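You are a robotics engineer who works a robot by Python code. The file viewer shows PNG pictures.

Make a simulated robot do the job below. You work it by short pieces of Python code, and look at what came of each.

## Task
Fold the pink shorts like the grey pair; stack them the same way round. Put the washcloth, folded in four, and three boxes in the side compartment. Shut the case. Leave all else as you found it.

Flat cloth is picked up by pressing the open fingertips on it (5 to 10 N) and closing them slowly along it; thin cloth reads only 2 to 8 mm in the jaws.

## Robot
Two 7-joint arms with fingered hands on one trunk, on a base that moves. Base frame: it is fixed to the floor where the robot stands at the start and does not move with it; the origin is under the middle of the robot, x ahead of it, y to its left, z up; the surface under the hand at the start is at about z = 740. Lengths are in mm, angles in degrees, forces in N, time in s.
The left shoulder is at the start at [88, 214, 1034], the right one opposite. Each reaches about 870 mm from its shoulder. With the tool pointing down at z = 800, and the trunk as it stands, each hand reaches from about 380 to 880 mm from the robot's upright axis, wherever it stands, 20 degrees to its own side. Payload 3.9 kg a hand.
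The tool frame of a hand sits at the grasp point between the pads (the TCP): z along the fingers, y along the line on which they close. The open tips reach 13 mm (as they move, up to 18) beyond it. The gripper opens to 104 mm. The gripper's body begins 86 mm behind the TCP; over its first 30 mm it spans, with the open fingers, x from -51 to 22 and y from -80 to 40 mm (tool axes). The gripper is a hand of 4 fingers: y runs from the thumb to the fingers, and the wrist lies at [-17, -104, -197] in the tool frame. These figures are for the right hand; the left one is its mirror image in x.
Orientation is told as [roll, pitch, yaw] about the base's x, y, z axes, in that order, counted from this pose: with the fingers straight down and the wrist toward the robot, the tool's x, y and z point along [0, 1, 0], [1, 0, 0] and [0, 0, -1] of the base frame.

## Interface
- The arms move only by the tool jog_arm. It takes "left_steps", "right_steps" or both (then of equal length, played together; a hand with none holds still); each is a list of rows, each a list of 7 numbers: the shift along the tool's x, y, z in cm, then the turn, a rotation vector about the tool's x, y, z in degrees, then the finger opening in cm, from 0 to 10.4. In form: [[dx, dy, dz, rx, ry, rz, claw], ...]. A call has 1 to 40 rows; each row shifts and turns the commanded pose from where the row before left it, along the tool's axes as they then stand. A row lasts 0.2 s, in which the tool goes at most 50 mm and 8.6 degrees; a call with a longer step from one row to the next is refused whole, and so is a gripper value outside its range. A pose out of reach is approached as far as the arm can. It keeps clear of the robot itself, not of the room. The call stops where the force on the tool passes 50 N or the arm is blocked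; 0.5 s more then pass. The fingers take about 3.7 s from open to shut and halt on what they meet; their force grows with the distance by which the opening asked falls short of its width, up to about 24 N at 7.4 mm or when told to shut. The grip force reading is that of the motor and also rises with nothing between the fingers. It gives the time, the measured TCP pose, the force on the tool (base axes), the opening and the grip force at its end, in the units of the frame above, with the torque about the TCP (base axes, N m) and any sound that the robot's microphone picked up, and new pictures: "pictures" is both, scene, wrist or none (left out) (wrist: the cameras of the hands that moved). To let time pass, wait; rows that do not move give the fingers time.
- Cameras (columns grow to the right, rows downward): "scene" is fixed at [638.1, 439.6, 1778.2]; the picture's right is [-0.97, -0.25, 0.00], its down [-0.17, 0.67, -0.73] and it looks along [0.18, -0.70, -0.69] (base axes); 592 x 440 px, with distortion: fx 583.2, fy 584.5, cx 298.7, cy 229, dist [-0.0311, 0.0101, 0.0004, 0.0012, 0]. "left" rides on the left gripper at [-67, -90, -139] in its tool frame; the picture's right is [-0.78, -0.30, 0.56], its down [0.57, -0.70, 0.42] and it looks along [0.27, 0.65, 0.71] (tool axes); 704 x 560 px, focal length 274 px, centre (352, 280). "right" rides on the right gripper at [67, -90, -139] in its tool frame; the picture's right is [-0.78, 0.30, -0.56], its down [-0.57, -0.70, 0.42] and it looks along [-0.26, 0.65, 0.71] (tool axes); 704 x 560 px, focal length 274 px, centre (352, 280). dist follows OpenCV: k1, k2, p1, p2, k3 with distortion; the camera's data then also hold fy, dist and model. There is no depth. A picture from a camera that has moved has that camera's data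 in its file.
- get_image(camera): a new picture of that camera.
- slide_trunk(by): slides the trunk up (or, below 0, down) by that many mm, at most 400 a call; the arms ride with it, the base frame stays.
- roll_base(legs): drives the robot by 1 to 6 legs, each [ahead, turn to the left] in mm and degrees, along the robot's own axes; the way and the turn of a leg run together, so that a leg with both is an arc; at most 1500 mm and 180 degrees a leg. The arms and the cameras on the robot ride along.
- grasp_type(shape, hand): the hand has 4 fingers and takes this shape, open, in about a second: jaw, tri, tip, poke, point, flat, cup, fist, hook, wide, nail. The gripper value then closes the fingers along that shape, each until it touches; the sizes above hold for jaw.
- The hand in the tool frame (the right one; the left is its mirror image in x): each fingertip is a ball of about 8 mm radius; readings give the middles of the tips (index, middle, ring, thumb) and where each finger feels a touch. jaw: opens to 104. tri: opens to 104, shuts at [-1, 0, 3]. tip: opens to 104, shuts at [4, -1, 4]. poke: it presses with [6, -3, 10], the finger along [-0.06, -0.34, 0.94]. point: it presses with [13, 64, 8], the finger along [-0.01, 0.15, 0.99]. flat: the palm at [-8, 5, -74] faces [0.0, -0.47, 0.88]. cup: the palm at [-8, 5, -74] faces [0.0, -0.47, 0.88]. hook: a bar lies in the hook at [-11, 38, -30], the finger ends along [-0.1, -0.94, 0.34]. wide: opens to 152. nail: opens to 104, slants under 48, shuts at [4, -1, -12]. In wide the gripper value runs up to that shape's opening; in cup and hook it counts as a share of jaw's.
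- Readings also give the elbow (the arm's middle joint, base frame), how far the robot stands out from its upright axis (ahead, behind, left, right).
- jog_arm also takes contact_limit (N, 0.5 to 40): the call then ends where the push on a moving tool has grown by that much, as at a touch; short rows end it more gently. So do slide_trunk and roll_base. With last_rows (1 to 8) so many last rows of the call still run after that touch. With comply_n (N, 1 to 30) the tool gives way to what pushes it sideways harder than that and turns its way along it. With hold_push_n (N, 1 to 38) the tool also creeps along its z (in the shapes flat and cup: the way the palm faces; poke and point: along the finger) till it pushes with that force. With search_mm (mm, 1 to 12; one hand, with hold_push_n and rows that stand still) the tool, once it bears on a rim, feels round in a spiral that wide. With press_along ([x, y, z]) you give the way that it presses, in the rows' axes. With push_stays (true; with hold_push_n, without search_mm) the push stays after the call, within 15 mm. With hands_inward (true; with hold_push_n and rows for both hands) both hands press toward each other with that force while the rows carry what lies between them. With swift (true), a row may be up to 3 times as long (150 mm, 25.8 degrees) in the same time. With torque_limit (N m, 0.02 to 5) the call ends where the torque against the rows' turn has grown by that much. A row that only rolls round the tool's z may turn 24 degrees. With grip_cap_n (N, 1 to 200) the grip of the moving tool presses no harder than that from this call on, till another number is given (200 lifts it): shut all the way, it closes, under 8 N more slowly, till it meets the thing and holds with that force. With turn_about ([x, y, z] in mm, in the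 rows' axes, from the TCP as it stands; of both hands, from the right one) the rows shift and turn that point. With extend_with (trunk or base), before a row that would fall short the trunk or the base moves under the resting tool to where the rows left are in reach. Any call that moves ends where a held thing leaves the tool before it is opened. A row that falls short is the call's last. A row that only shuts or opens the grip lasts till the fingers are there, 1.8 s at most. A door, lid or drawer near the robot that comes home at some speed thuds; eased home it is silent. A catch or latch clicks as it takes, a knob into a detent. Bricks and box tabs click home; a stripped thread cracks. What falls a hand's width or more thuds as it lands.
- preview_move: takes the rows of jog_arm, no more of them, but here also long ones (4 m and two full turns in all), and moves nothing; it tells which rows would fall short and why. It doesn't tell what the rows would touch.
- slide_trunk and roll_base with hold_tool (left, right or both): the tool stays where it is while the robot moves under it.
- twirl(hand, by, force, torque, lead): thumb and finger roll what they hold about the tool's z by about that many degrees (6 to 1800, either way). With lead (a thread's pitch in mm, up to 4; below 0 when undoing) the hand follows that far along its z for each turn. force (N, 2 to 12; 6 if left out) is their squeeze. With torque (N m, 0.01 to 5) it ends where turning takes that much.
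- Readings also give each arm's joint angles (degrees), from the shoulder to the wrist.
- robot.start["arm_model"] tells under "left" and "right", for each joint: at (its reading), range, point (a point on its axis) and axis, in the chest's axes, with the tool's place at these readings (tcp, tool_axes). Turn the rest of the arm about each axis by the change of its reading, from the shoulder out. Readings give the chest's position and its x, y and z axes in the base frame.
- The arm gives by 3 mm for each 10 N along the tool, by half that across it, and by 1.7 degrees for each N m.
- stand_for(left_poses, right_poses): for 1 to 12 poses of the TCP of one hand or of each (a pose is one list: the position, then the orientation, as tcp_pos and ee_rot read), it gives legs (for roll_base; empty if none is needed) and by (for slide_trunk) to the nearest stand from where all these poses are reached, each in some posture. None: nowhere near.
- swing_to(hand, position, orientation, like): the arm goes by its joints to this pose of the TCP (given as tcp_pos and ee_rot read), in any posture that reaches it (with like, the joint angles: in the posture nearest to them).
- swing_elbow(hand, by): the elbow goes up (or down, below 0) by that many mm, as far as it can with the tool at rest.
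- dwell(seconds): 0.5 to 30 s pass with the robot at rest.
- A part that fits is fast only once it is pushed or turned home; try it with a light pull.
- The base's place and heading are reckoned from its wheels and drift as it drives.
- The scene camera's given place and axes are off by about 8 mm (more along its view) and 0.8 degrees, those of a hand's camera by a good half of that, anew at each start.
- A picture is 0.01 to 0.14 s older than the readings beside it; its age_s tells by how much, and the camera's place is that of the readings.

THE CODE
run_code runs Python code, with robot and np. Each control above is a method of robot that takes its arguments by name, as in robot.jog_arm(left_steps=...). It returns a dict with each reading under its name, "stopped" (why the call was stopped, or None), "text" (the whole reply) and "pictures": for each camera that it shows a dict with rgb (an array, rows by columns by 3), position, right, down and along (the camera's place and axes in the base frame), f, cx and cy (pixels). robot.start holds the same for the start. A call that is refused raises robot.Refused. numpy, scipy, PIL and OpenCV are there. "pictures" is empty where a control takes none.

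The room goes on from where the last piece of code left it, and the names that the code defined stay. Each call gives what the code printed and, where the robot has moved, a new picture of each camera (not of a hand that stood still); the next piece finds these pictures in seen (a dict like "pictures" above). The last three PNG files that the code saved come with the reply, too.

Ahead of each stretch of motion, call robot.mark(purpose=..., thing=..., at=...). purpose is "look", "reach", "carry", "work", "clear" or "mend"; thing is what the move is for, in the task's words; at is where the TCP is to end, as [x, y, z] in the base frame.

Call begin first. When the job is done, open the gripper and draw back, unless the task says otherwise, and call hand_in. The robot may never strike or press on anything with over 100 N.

Request:
begin()

```text
The code runs in /workdir/runs/start0.
t: 0.0
left_tcp_pos: [604.6, 37.9, 1182.9]
left_ee_rot: [0.1, 0.4, 0.0]
left_force: [0.0, 0.0, 0.0]
left_ft_torque: [0.0, 0.0, 0.0]
left_gripper_width: 103.7
left_grip_force: 0.0
left_shape: jaw
left_fingertips: [[-12.2, 59.1, 2.7], [10.4, 60.7, 4.4], [35.1, 60.7, 0.3], [-0.3, -59.3, 0.8]]
left_joint angles: [116.3, 44.2, -59.5, 55.6, -100.7, 98.5, -144.2]
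left_elbow: [323.0, 279.0, 1192.1]
right_tcp_pos: [482.0, -340.2, 1185.9]
right_ee_rot: [0.0, 0.5, -0.1]
right_force: [0.0, 0.0, 0.0]
right_ft_torque: [0.0, 0.0, 0.0]
right_gripper_width: 103.7
right_grip_force: 0.1
right_shape: jaw
right_fingertips: [[11.9, 59.4, 3.0], [-10.9, 60.8, 3.6], [-35.3, 58.2, 0.1], [0.7, -59.6, 0.6]]
right_joint angles: [103.2, 98.9, -52.3, 105.0, 102.9, -98.3, 35.1]
right_elbow: [149.0, -475.9, 1144.1]
trunk travel left (down, up): [-458.0, 482.0]
robot x, y, heading: [2.2, -2.5, 0.2]
stands out: [680.0, 240.0, 350.0, 550.0]
chest position: [0.2, -0.3, 1005.3]
chest axes: [[1.0, 0.0, -0.0002], [0.0, 1.0, 0.0001], [0.0002, -0.0001, 1.0]]
at 0 s; pictures: scene, right, left
```

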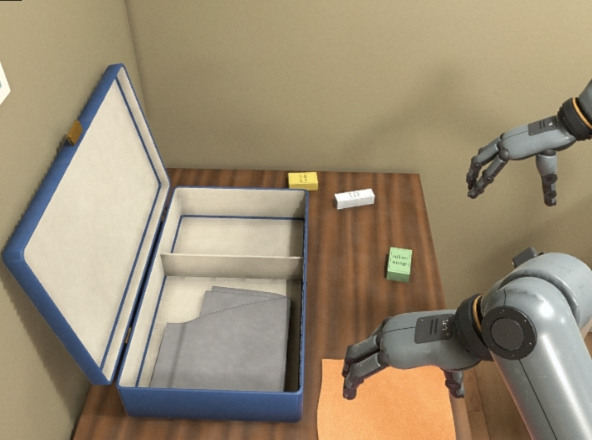

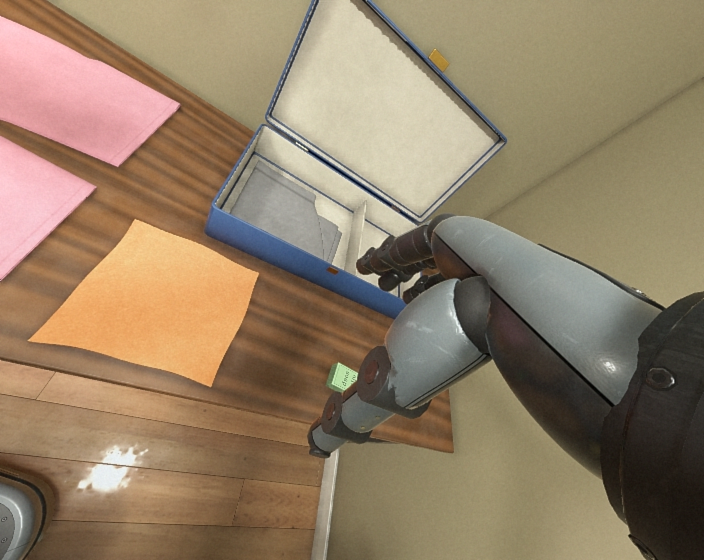

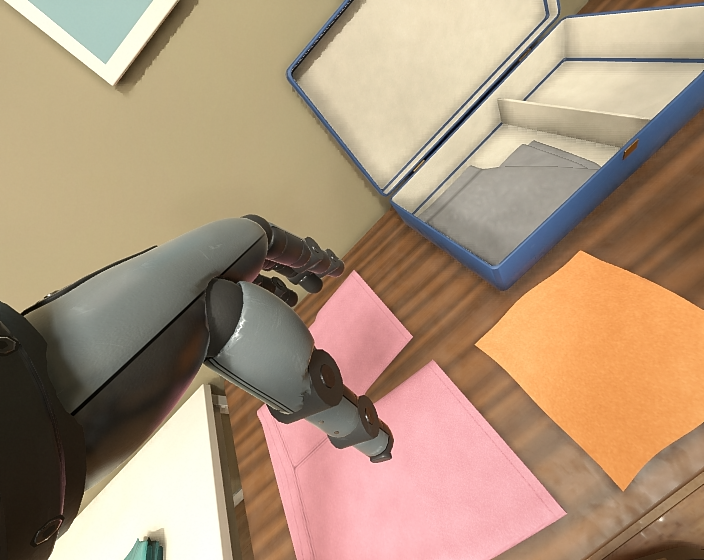

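```python
import numpy as np, cv2, pickle, os
from PIL import Image
S=robot.start
print(S.keys())
print(S['pictures'].keys())
for k,p in S['pictures'].items():
    print(k,{a:(b if a!='rgb' else b.shape) for a,b in p.items()})
print(S['arm_model'])
print(os.getcwd())
for k,p in S['pictures'].items():
    Image.fromarray(p['rgb']).resize((p['rgb'].shape[1]*2,p['rgb'].shape[0]*2),Image.LANCZOS).save(f's_{k}.png')
```

```text
dict_keys(['stopped', 'text', 't', 'left_tcp_pos', 'left_ee_rot', 'left_force', 'left_ft_torque', 'left_gripper_width', 'left_grip_force', 'left_shape', 'left_fingertips', 'left_joint angles', 'left_elbow', 'right_tcp_pos', 'right_ee_rot', 'right_force', 'right_ft_torque', 'right_gripper_width', 'right_grip_force', 'right_shape', 'right_fingertips', 'right_joint angles', 'right_elbow', 'trunk travel left (down, up)', 'robot x, y, heading', 'stands out', 'chest position', 'chest axes', 'pictures', 'arm_model'])
dict_keys(['scene', 'right', 'left'])
scene {'position': array([ 638.1,  439.6, 1778.2]), 'right': array([-0.968, -0.251,  0.   ]), 'down': array([-0.1727,  0.6659, -0.7258]), 'along': array([ 0.1822, -0.7025, -0.6879]), 'f': 583.2, 'cx': 298.7, 'cy': 229.0, 'fy': 584.5, 'dist': array([-0.0311,  0.0101,  0.0004,  0.0012,  0.    ]), 'model': 'radial', 'age_s': 0.08, 'rgb': (440, 592, 3)}
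right {'position': array([ 393.4, -272.8, 1325.7]), 'right': array([ 0.3009, -0.7757,  0.5547]), 'down': array([-0.7055, -0.5725, -0.4177]), 'along': array([ 0.6416, -0.2657, -0.7195]), 'f': 274.3, 'cx': 352.0, 'cy': 280.0, 'age_s': 0.052, 'rgb': (560, 704, 3)}
left {'position': array([ 516.5,  -29.8, 1322. ]), 'right': array([-0.2999, -0.7743, -0.5572]), 'down': array([-0.7043,  0.5737, -0.4181]), 'along': array([ 0.6435,  0.267 , -0.7174]), 'f': 274.3, 'cx': 352.0, 'cy': 280.0, 'age_s': 0.051, 'rgb': (560, 704, 3)}
{'left': {'at': [116.27, 44.18, -59.54, 55.63, -100.66, 98.5, -144.22], 'range': [[-66.0, 170.0], [-23.0, 147.0], [-147.0, 147.0], [2.0, 144.0], [-164.0, 164.0], [-115.0, 115.0], [-172.0, 172.0]], 'point': [[69.8, 153.6, 0.1], [88.2, 214.4, 28.4], [157.5, 241.9, 72.7], [323.0, 278.7, 187.3], [401.1, 238.7, 258.6], [500.9, 54.5, 375.2], [533.8, 54.6, 331.0]], 'axis': [[0.0001, -0.9554, -0.2954], [-0.4428, -0.2649, 0.8566], [-0.7989, -0.3171, -0.511], [0.588, -0.2333, -0.7745], [-0.5553, 0.5797, -0.5962], [0.4692, 0.8104, 0.3509], [-0.597, -0.0018, 0.8023]], 'slides': [False, False, False, False, False, False, False], 'tcp': [604.2, 38.1, 178.0], 'tool_axes': [[0.0001, 1.0, 0.0023], [1.0, -0.0001, -0.006], [-0.006, 0.0023, -1.0]]}, 'right': {'at': [103.22, 98.88, -52.32, 105.05, 102.89, -98.33, 35.12], 'range': [[-66.0, 170.0], [-23.0, 147.0], [-147.0, 147.0], [2.0, 144.0], [-164.0, 164.0], [-115.0, 115.0], [-172.0, 172.0]], 'point': [[69.8, -153.4, 0.1], [89.8, -215.5, 24.2], [102.0, -296.6, 52.3], [149.0, -475.9, 139.0], [219.4, -438.1, 218.9], [378.7, -356.6, 378.5], [411.5, -356.6, 334.3]], 'axis': [[-0.0001, -0.9553, 0.2956], [0.2288, -0.2878, -0.93], [0.1406, -0.9355, 0.3241], [-0.7699, 0.1025, 0.6299], [0.5647, 0.5693, 0.5975], [0.4616, -0.818, 0.3432],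 [0.5951, -0.0013, -0.8036]], 'slides': [False, False, False, False, False, False, False], 'tcp': [481.6, -340.0, 181.1], 'tool_axes': [[0.0009, 1.0, -0.0009], [1.0, -0.0009, -0.0083], [-0.0083, -0.0009, -1.0]]}}
/workdir/runs/start0
at 0 s; pictures: s_scene.png, s_right.png, s_left.png
```

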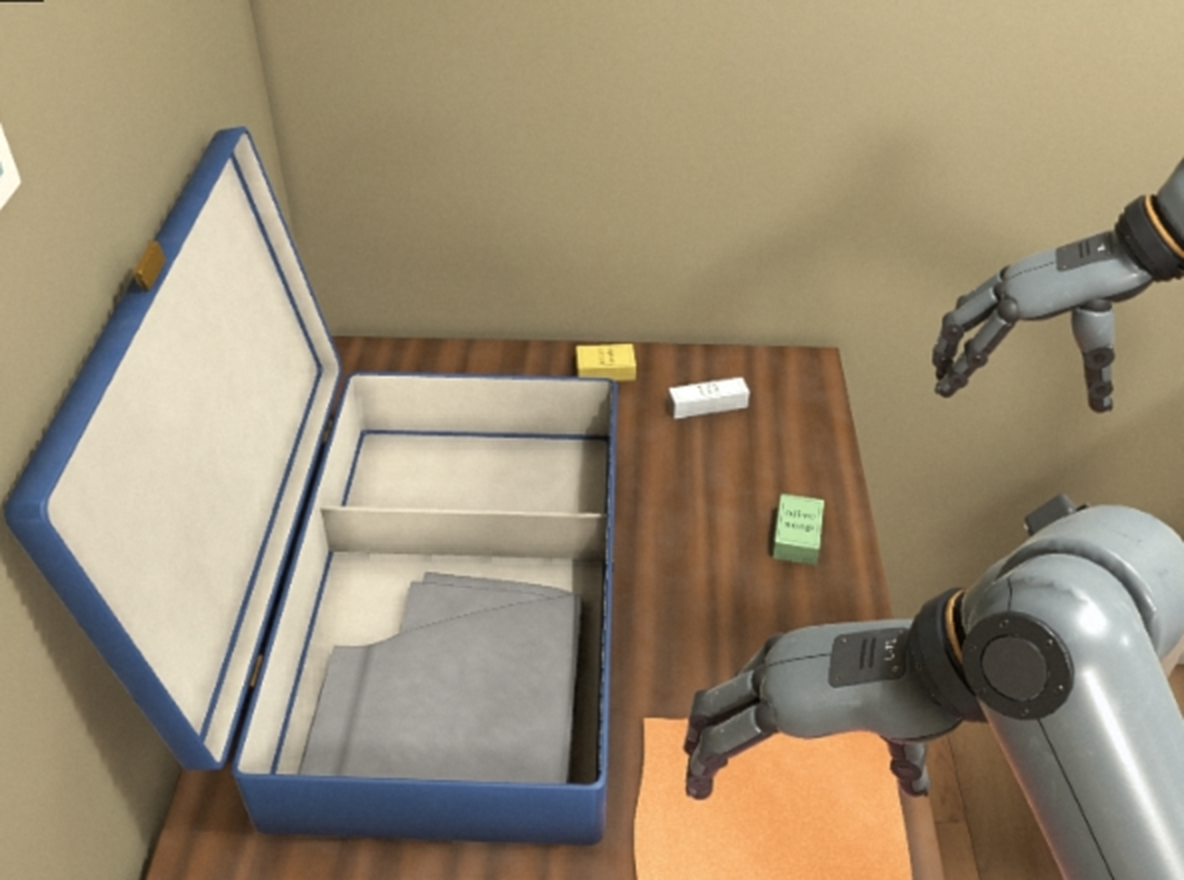

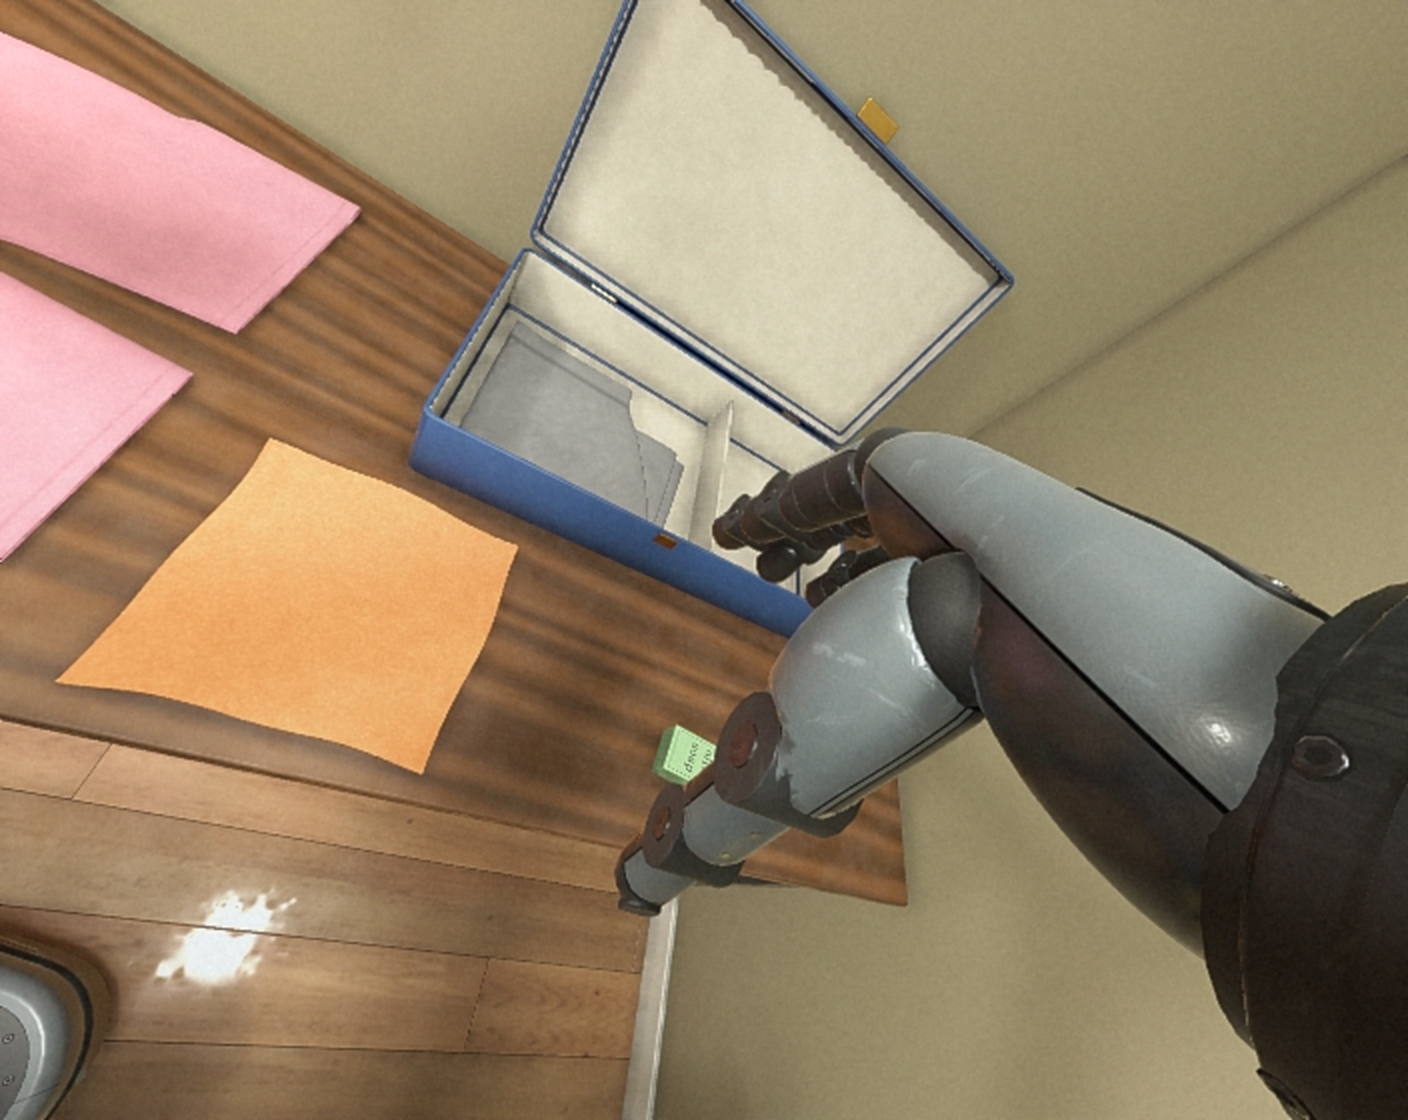

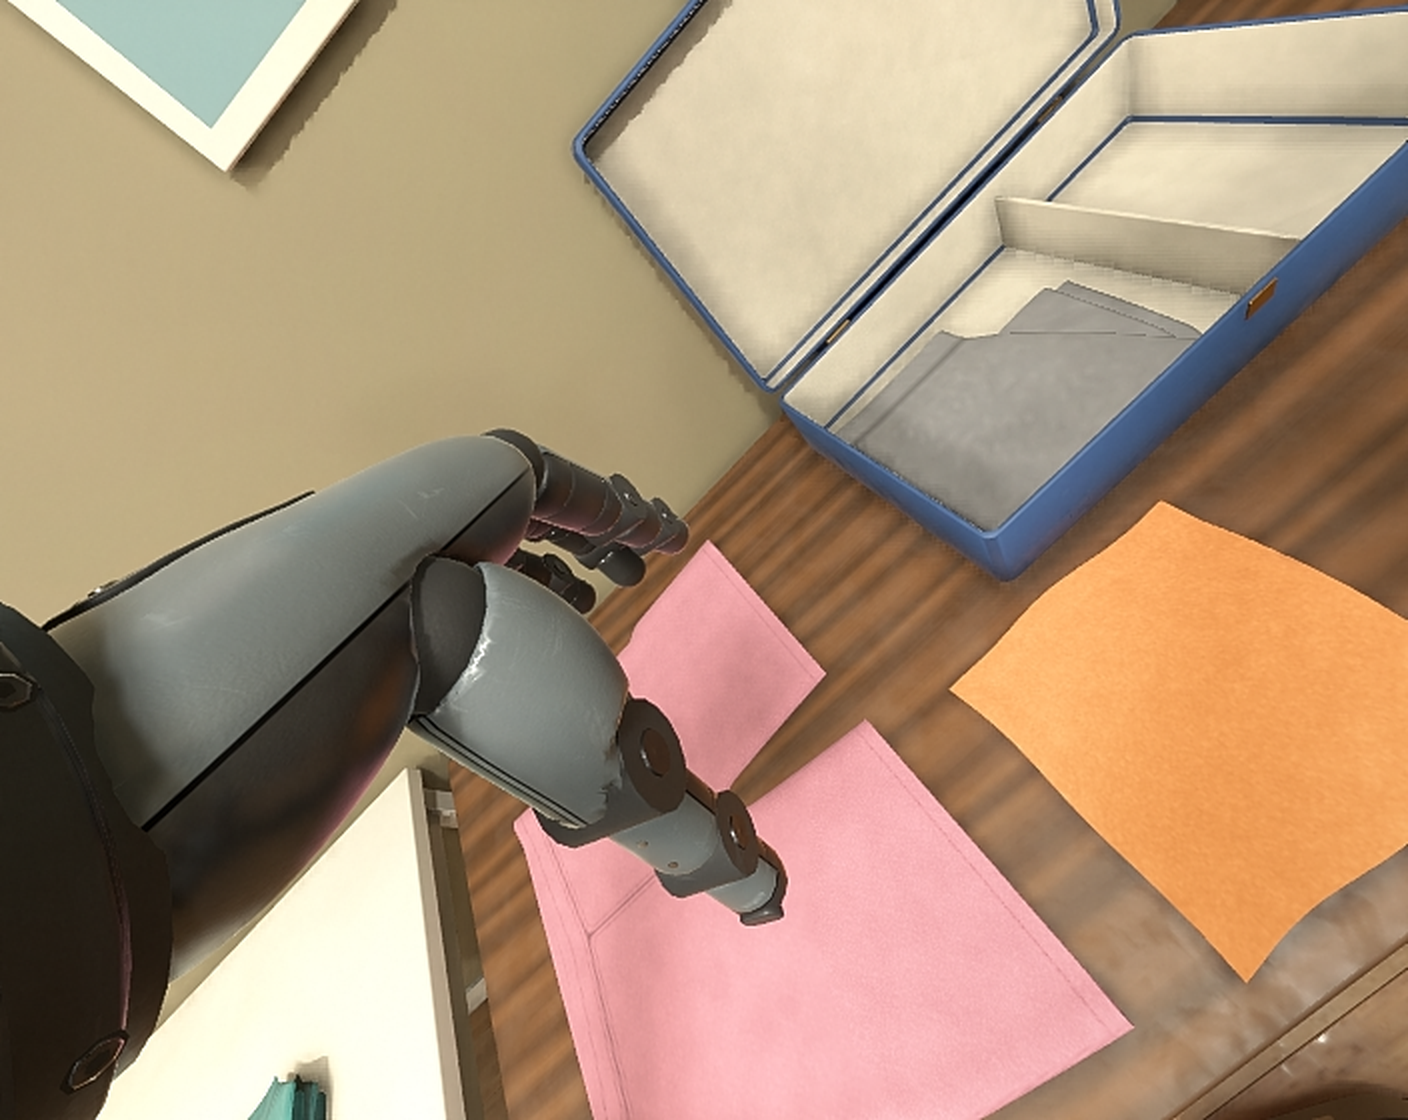

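```python
from scipy.spatial.transform import Rotation as Rot
def proj(p,P):
    P=np.asarray(P,float); d=P-p['position']
    x=d@p['right']; y=d@p['down']; z=d@p['along']
    with np.errstate(all='ignore'):
        a=x/z;b=y/z
    if 'dist' in p:
        k1,k2,p1,p2,k3=p['dist']; r2=a*a+b*b; s=1+k1*r2+k2*r2*r2+k3*r2**3
        a,b=a*s+2*p1*a*b+p2*(r2+2*a*a), b*s+p1*(r2+2*b*b)+2*p2*a*b
    u=p['f']*a+p['cx']; v=p.get('fy',p['f'])*b+p['cy']
    u=np.where(z>1,u,-1e4); v=np.where(z>1,v,-1e4)
    return np.stack([u,v],-1)
def ray(p,uv):
    a=(uv[0]-p['cx'])/p['f']; b=(uv[1]-p['cy'])/p.get('fy',p['f'])
    if 'dist' in p:
        K=np.array([[p['f'],0,p['cx']],[0,p['fy'],p['cy']],[0,0,1.]])
        a,b=cv2.undistortPoints(np.array([[uv]],float),K,np.array(p['dist'])).ravel()
    d=a*p['right']+b*p['down']+p['along']; return d/np.linalg.norm(d)
def onz(p,uv,z=740):
    d=ray(p,uv); return p['position']+d*(z-p['position'][2])/d[2]
def tri(obs):
    A=np.zeros((3,3));b=np.zeros(3)
    for p,uv in obs:
        d=ray(p,uv);M=np.eye(3)-np.outer(d,d);A+=M;b+=M@p['position']
    X=np.linalg.solve(A,b)
    return X,[float(np.round(np.linalg.norm(np.cross(X-p['position'],ray(p,uv))),1)) for p,uv in obs]
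def ortho(p,z=740,xr=(300,1250),yr=(-800,900),s=0.8,grid=100,name=None,marks=()):
    # picture: up = +x, left = +y
    W=int((yr[1]-yr[0])*s);H=int((xr[1]-xr[0])*s)
    Y=yr[1]-(np.arange(W)+.5)/s; X=xr[1]-(np.arange(H)+.5)/s
    XX,YY=np.meshgrid(X,Y,indexing='ij')
    uv=proj(p,np.stack([XX,YY,np.full_like(XX,z)],-1)).astype(np.float32)
    im=cv2.remap(p['rgb'],uv[...,0]-0.5,uv[...,1]-0.5,cv2.INTER_CUBIC).copy()
    ov=im.copy()
    if grid:
        for x in range(int(np.ceil(xr[0]/grid))*grid,xr[1],grid):
            r=int((xr[1]-x)*s); cv2.line(ov,(0,r),(W,r),(0,255,255),1)
        for y in range(int(np.ceil(yr[0]/grid))*grid,yr[1],grid):
            c=int((yr[1]-y)*s); cv2.line(ov,(c,0),(c,H),(0,255,255),1)
        im=cv2.addWeighted(im,.7,ov,.3,0)
        for x in range(int(np.ceil(xr[0]/grid))*grid,xr[1],grid):
            r=int((xr[1]-x)*s); cv2.putText(im,str(x),(2,r-2),0,.45,(255,255,0),1)
        for y in range(int(np.ceil(yr[0]/grid))*grid,yr[1],grid):
            c=int((yr[1]-y)*s); cv2.putText(im,str(y),(c+2,12),0,.45,(255,255,0),1)
    for m in marks:
        cv2.drawMarker(im,(int((yr[1]-m[1])*s),int((xr[1]-m[0])*s)),(255,0,0),cv2.MARKER_CROSS,12,1)
    if name: Image.fromarray(im).save(name)
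    return im
P0=S['pictures']
for k in P0: ortho(P0[k],name=f'o_{k}.png')
```

```text
at 0 s; pictures: o_scene.png, o_right.png, o_left.png
```

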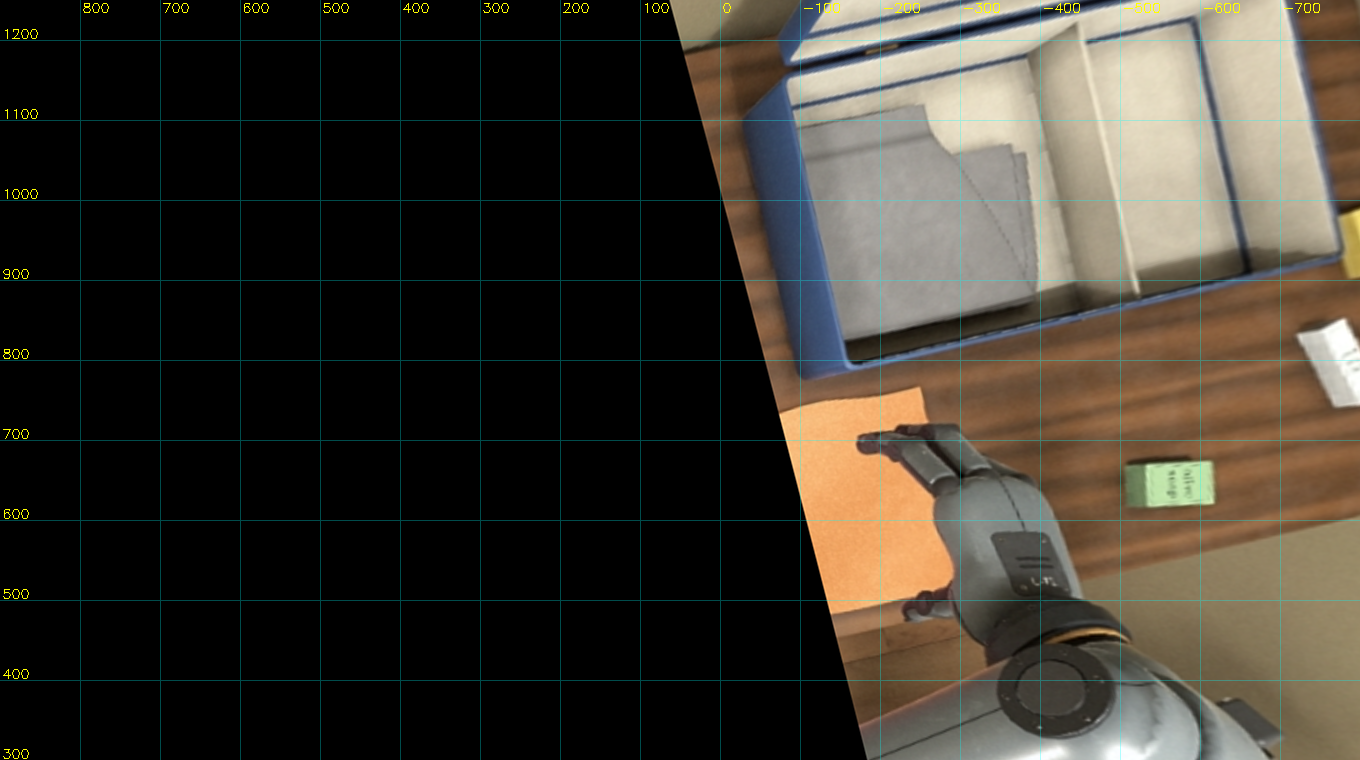

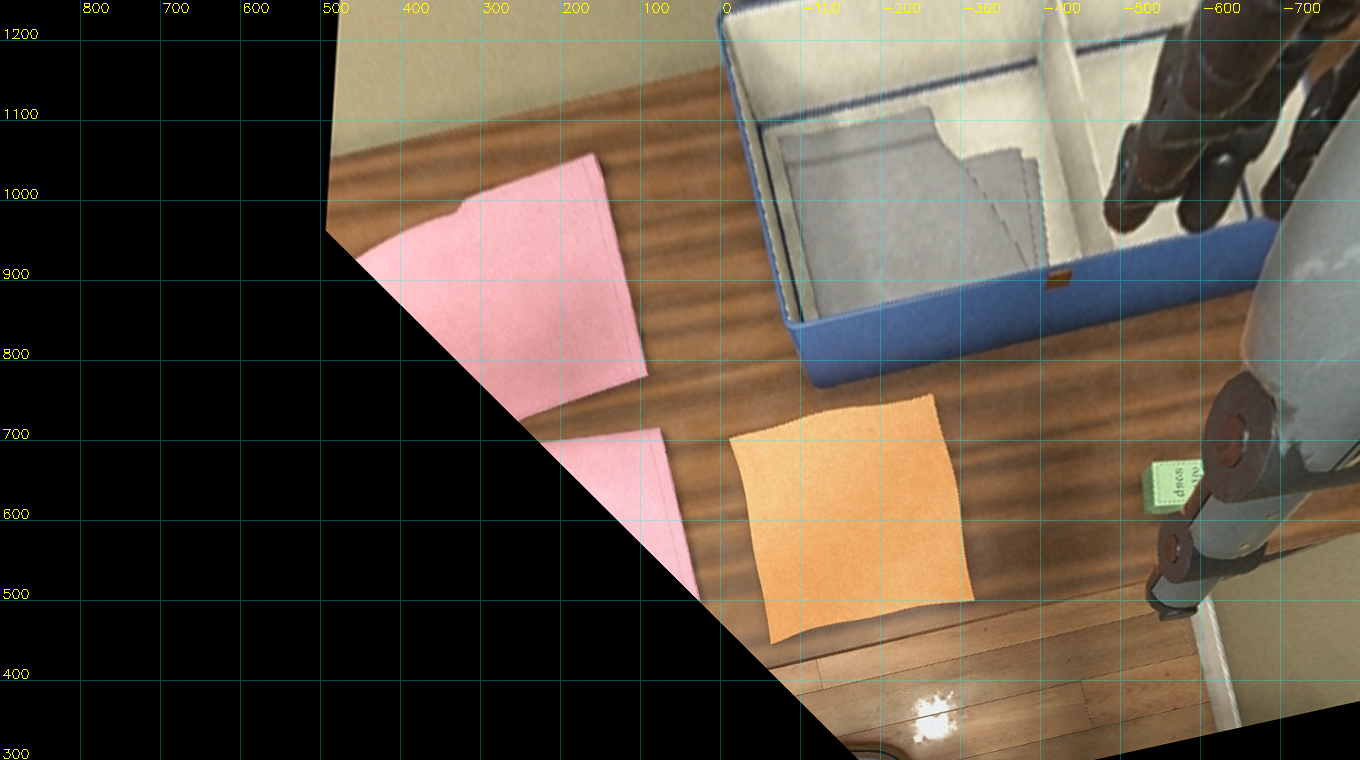

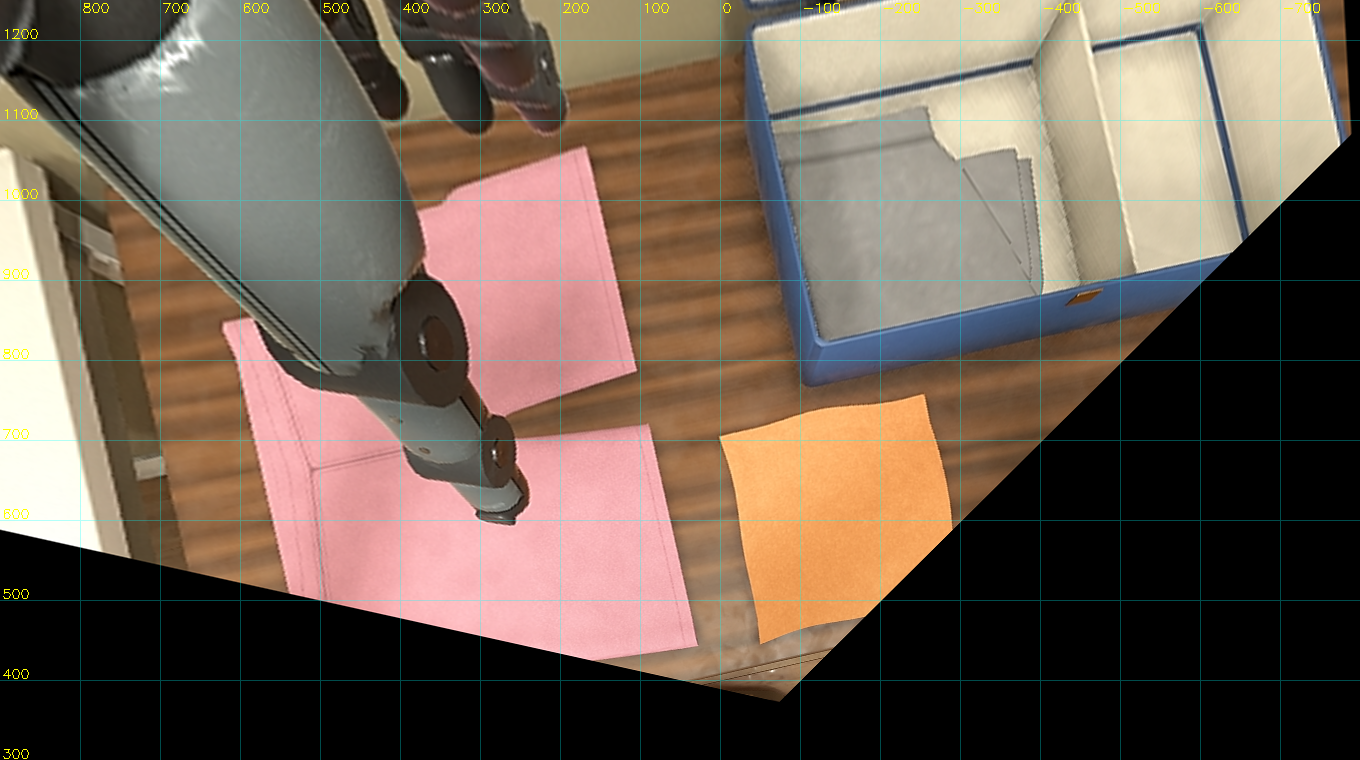

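```python
TH=np.radians(13.0)
U=np.array([np.cos(TH),np.sin(TH),0]);V=np.array([-np.sin(TH),np.cos(TH),0]);Z=np.array([0,0,1.])
def T(u,v,z=0): return u*U+v*V+z*Z
def toT(P): P=np.asarray(P,float); return np.array([P@U,P@V,P[2]])
def orthoT(p,z=740,ur=(350,1250),vr=(-1100,600),s=0.8,grid=100,name=None,marks=(),al=.3):
    W=int((vr[1]-vr[0])*s);H=int((ur[1]-ur[0])*s)
    Y=vr[1]-(np.arange(W)+.5)/s; X=ur[1]-(np.arange(H)+.5)/s
    XX,YY=np.meshgrid(X,Y,indexing='ij')
    uv=proj(p,XX[...,None]*U+YY[...,None]*V+z*Z).astype(np.float32)
    im=cv2.remap(p['rgb'],uv[...,0]-0.5,uv[...,1]-0.5,cv2.INTER_CUBIC).copy()
    ov=im.copy()
    if grid:
        us=range(int(np.ceil(ur[0]/grid))*grid,ur[1],grid); vs=range(int(np.ceil(vr[0]/grid))*grid,vr[1],grid)
        for x in us:
            r=int((ur[1]-x)*s); cv2.line(ov,(0,r),(W,r),(0,255,255),1)
        for y in vs:
            c=int((vr[1]-y)*s); cv2.line(ov,(c,0),(c,H),(0,255,255),1)
        im=cv2.addWeighted(im,1-al,ov,al,0)
        for x in us:
            r=int((ur[1]-x)*s); cv2.putText(im,str(x),(2,r-2),0,.45,(255,255,0),1)
        for y in vs:
            c=int((vr[1]-y)*s); cv2.putText(im,str(y),(c+2,12),0,.45,(255,255,0),1)
    for m in marks:
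        cv2.drawMarker(im,(int((vr[1]-m[1])*s),int((ur[1]-m[0])*s)),(255,0,0),cv2.MARKER_CROSS,12,1)
    if name: Image.fromarray(im).save(name)
    return im
ims=[orthoT(P0[k],z=750,ur=(700,1150),vr=(-720,-250),s=2,grid=50,al=.15) for k in ['scene','left','right']]
def enh(im,lo=90,hi=190): return np.clip((im.astype(float)-lo)/(hi-lo)*255,0,255).astype(np.uint8)
for i,im in enumerate(ims): Image.fromarray(enh(im,70,200)).save(f'g{i}.png')
```

```text
at 0 s; pictures: g0.png, g1.png, g2.png
```

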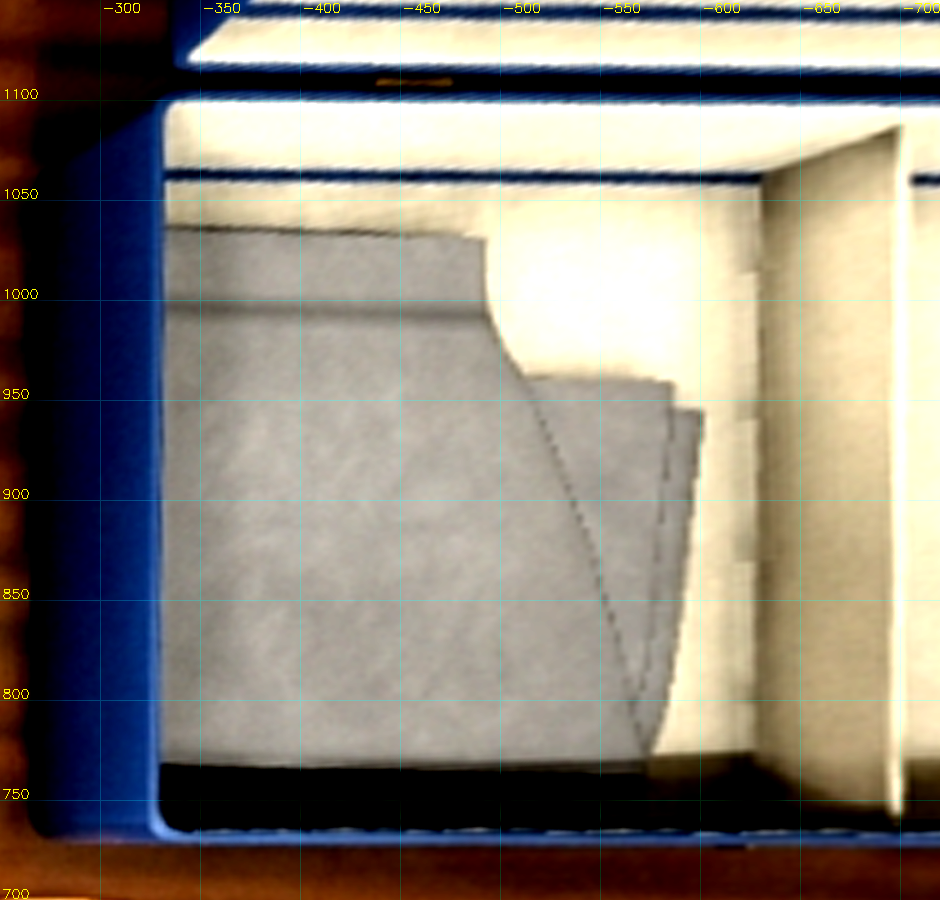

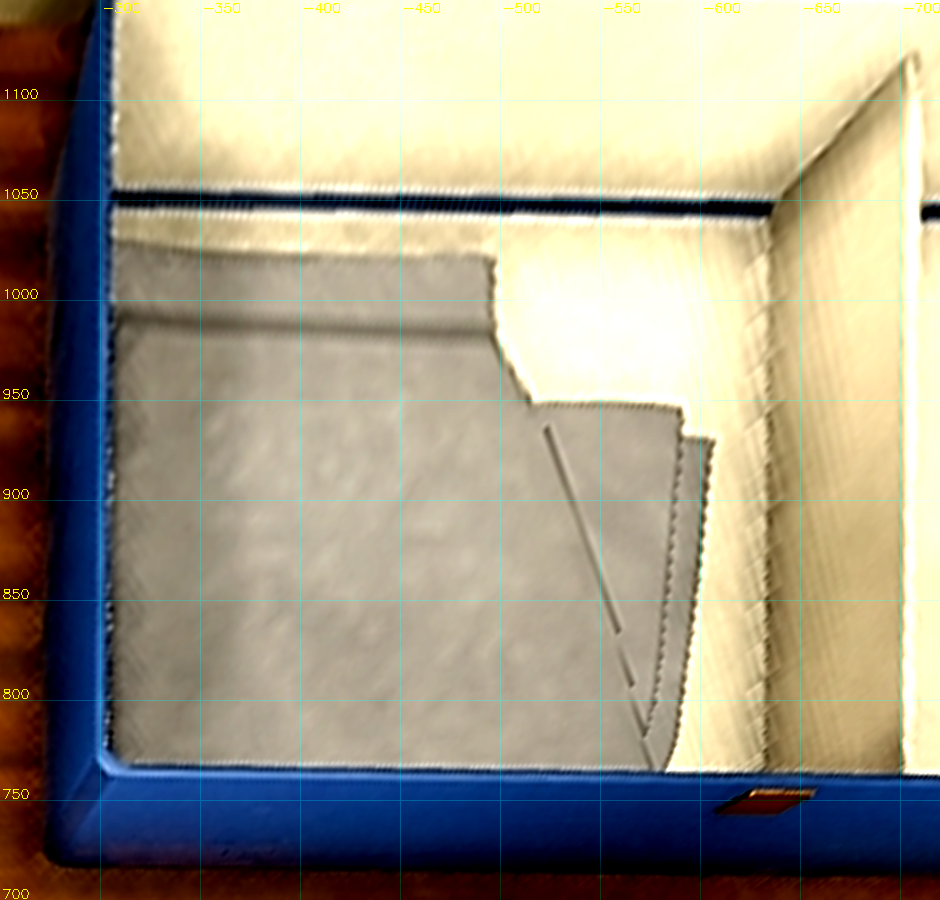

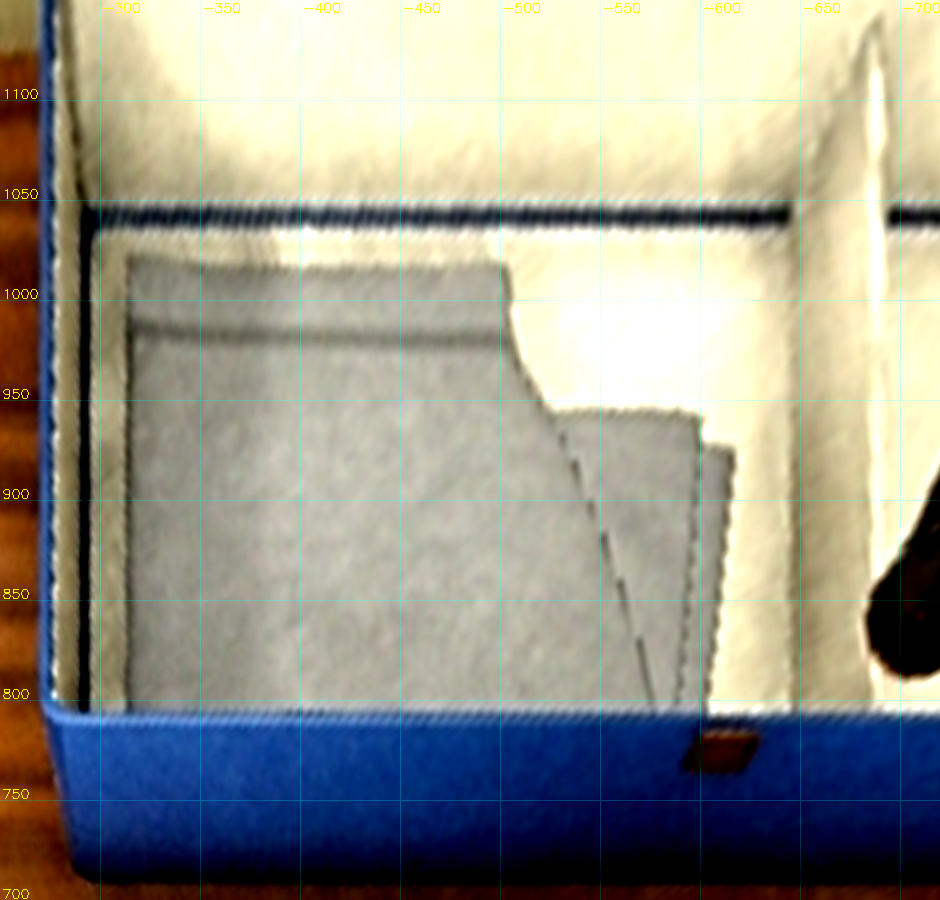

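```python
for k in P0: orthoT(P0[k],name=f'o_{k}.png',ur=(300,1250),vr=(-1150,650))
```

```text
at 0 s; pictures: o_scene.png, o_right.png, o_left.png
```

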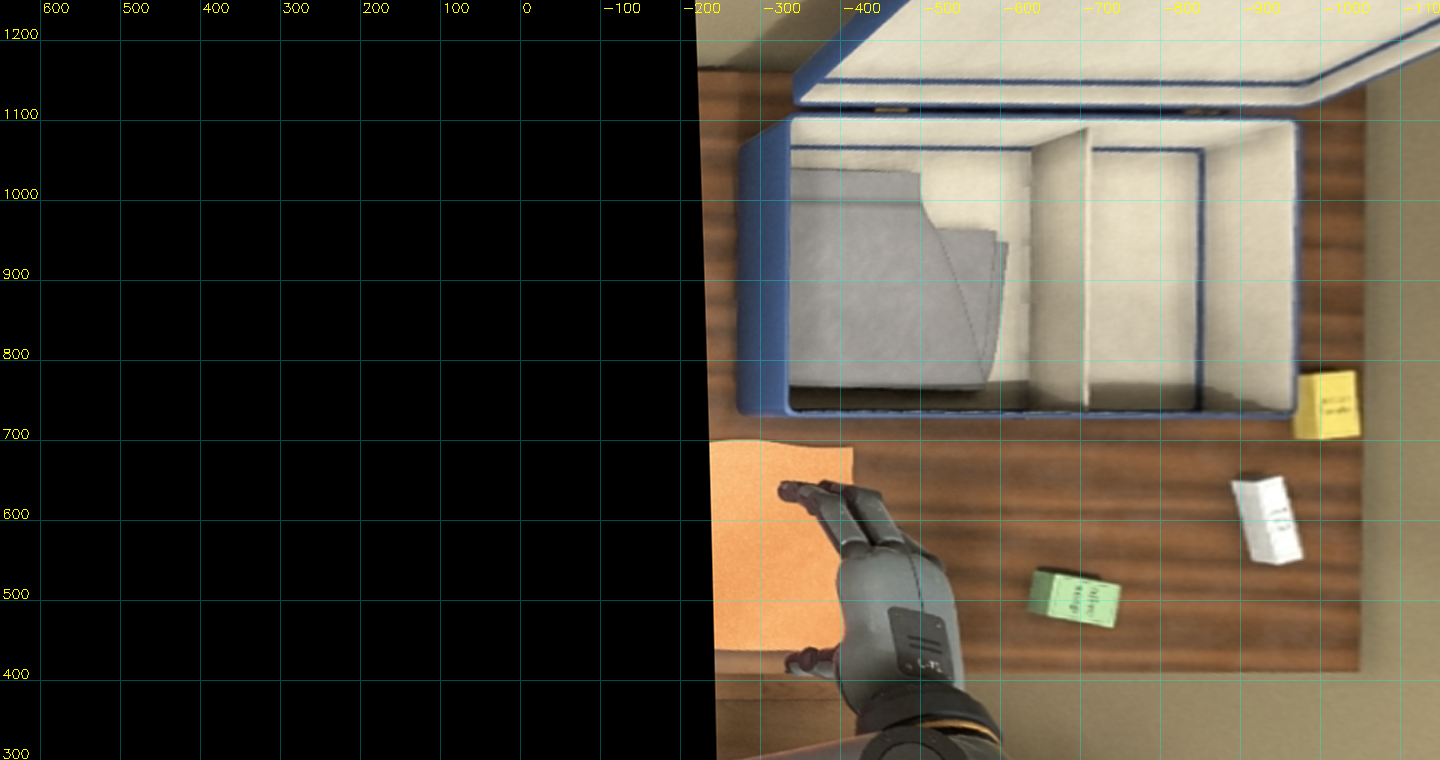

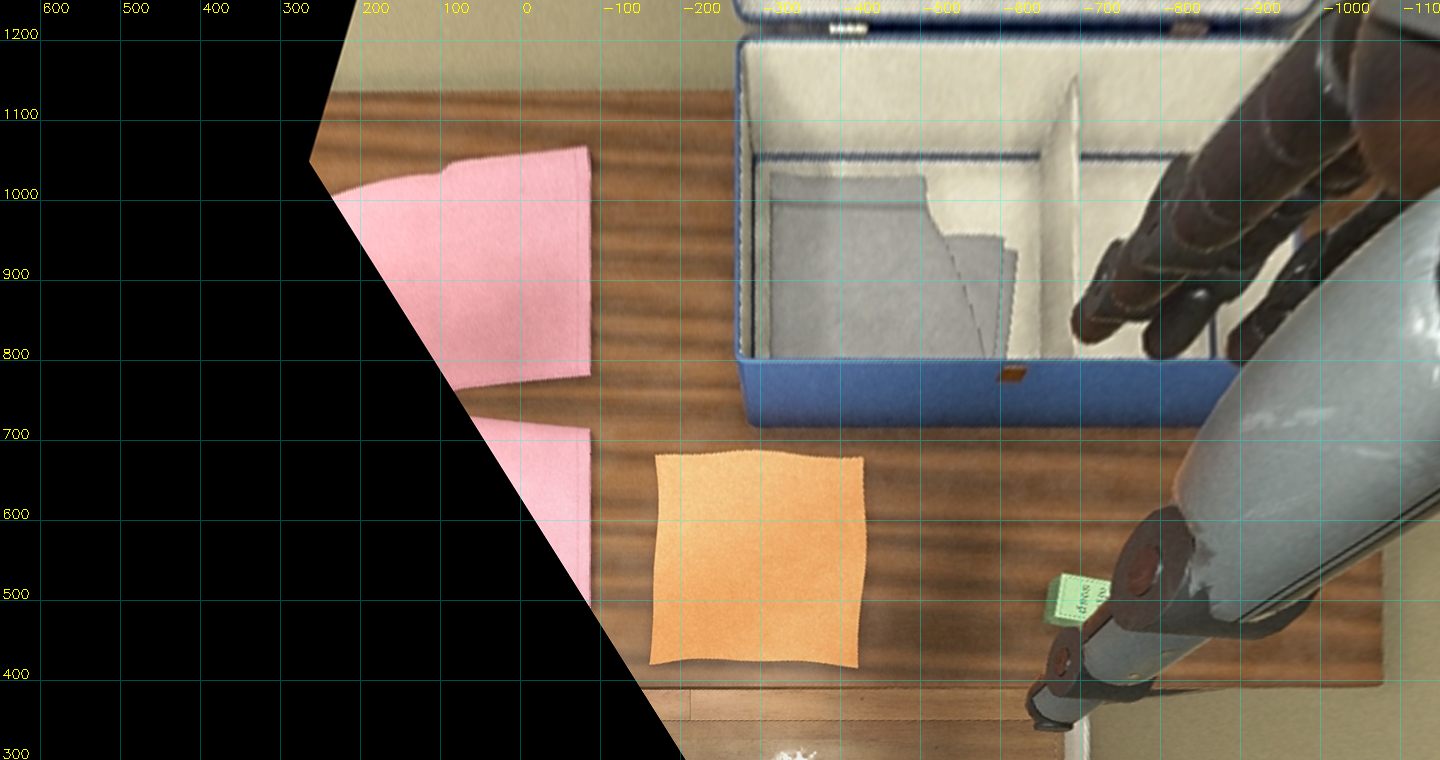

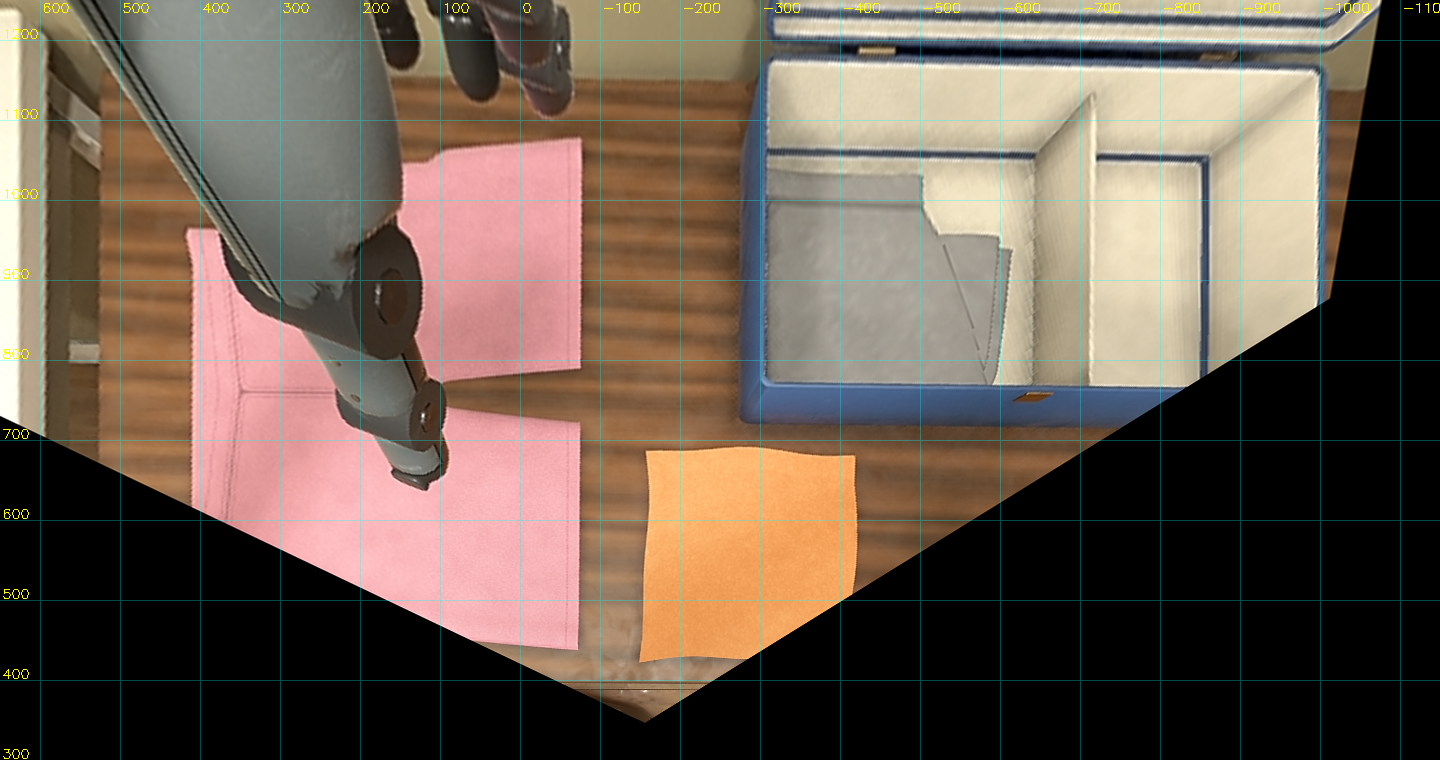

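```python
def crop(p,box,k=4,name=None,lo=None,hi=None,gam=None,grid=10):
    im=p['rgb'][box[1]:box[3],box[0]:box[2]]
    if lo is not None: im=enh(im,lo,hi)
    if gam: im=(255*(im/255.)**gam).astype(np.uint8)
    im=cv2.resize(im,None,fx=k,fy=k,interpolation=cv2.INTER_CUBIC)
    if grid:
        for x in range((box[0]//grid+1)*grid,box[2],grid):
            c=int((x-box[0])*k); cv2.line(im,(c,0),(c,6),(255,0,0),1)
            if x%(2*grid)==0: cv2.putText(im,str(x),(c-12,18),0,.4,(255,0,0),1)
        for y in range((box[1]//grid+1)*grid,box[3],grid):
            r=int((y-box[1])*k); cv2.line(im,(0,r),(6,r),(255,0,0),1)
            if y%(2*grid)==0: cv2.putText(im,str(y),(8,r+4),0,.4,(255,0,0),1)
    if name: Image.fromarray(im).save(name)
    return im
crop(P0['scene'],(110,160,440,430),4,'a.png',gam=.6)
crop(P0['right'],(0,330,360,560),3,'b.png',gam=.7)
sc,L,R=P0['scene'],P0['left'],P0['right']
for n,o in {'rim NL':[(sc,(301,391.5)),(L,(497,269)),(R,(213,205))],
 'rim FL':[(sc,(118.5,385)),(L,(391.5,200)),(R,(263,125))],
 'rim FR':[(sc,(176,187)),(L,(563,17))],
 'lid top L':[(sc,(14,257)),(L,(288,74))],
 'lid top R':[(sc,(122,65)),(R,(506,140))],
 'latch':[(sc,(75,132)),(R,(439,59))],
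 'catch':[(L,(631,149)),(R,(332.5,270))],
 'div far':[(sc,(161.5,254)),(L,(499,99)),(R,(365,201))],
 'grey corner':[(sc,(166.5,323)),(L,(472,166)),(R,(316,195))],
 'grey hem':[(sc,(213,286.5)),(L,(534,140.5)),(R,(342,232))],
 'wash FR':[(sc,(322,359)),(L,(581,250.5)),(R,(259,273))],
 'wash FL':[(L,(475,344.5)),(R,(135.5,219))],
 'wash NL':[(L,(624,491)),(R,(28,341))],
 'hem far out':[(L,(354.5,270)),(R,(180.5,105))],
 'hem far in':[(L,(413,337)),(R,(118.5,166.5))],
 'hem near in':[(L,(432.5,359.5)),(R,(96,187.5))],
 }.items():
    X,e=tri(o); print(n,toT(X).round(0),e)
for k,uv in [('right',(47,520)),('right',(20,478))]:
    for z in (0,100,200,300): print(z,onz(P0[k],uv,z).round(0))
```

```text
rim NL [ 730. -285.  826.] [1.9, 3.3, 1.5]
rim FL [1071. -288.  826.] [2.3, 1.0, 2.3]
rim FR [1067. -871.  827.] [3.1, 3.1]
lid top L [1148. -285. 1174.] [1.7, 1.7]
lid top R [1136. -866. 1172.] [3.1, 3.1]
latch [1145. -578. 1190.] [0.6, 0.6]
catch [ 721. -579.  817.] [2.0, 2.0]
div far [1068. -658.  796.] [1.0, 2.2, 1.3]
grey corner [1037. -508.  731.] [1.3, 3.5, 2.9]
grey hem [ 949. -624.  727.] [3.1, 2.7, 3.6]
wash FR [ 689. -431.  718.] [0.8, 2.9, 2.2]
wash FL [ 696. -160.  713.] [1.9, 1.9]
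wash NL [ 421. -152.  716.] [2.9, 2.9]
hem far out [1103.  -73.  710.] [1.6, 1.6]
hem far in [808. -72. 706.] [1.6, 1.6]
hem near in [737. -70. 702.] [0.0, 0.0]
0 [ 152. -198.    0.]
100 [ 170. -204.  100.]
200 [ 188. -209.  200.]
300 [ 206. -215.  300.]
0 [212. -69.   0.]
100 [225. -85. 100.]
200 [ 239. -100.  200.]
300 [ 253. -115.  300.]
at 0 s; pictures: a.png, b.png
```

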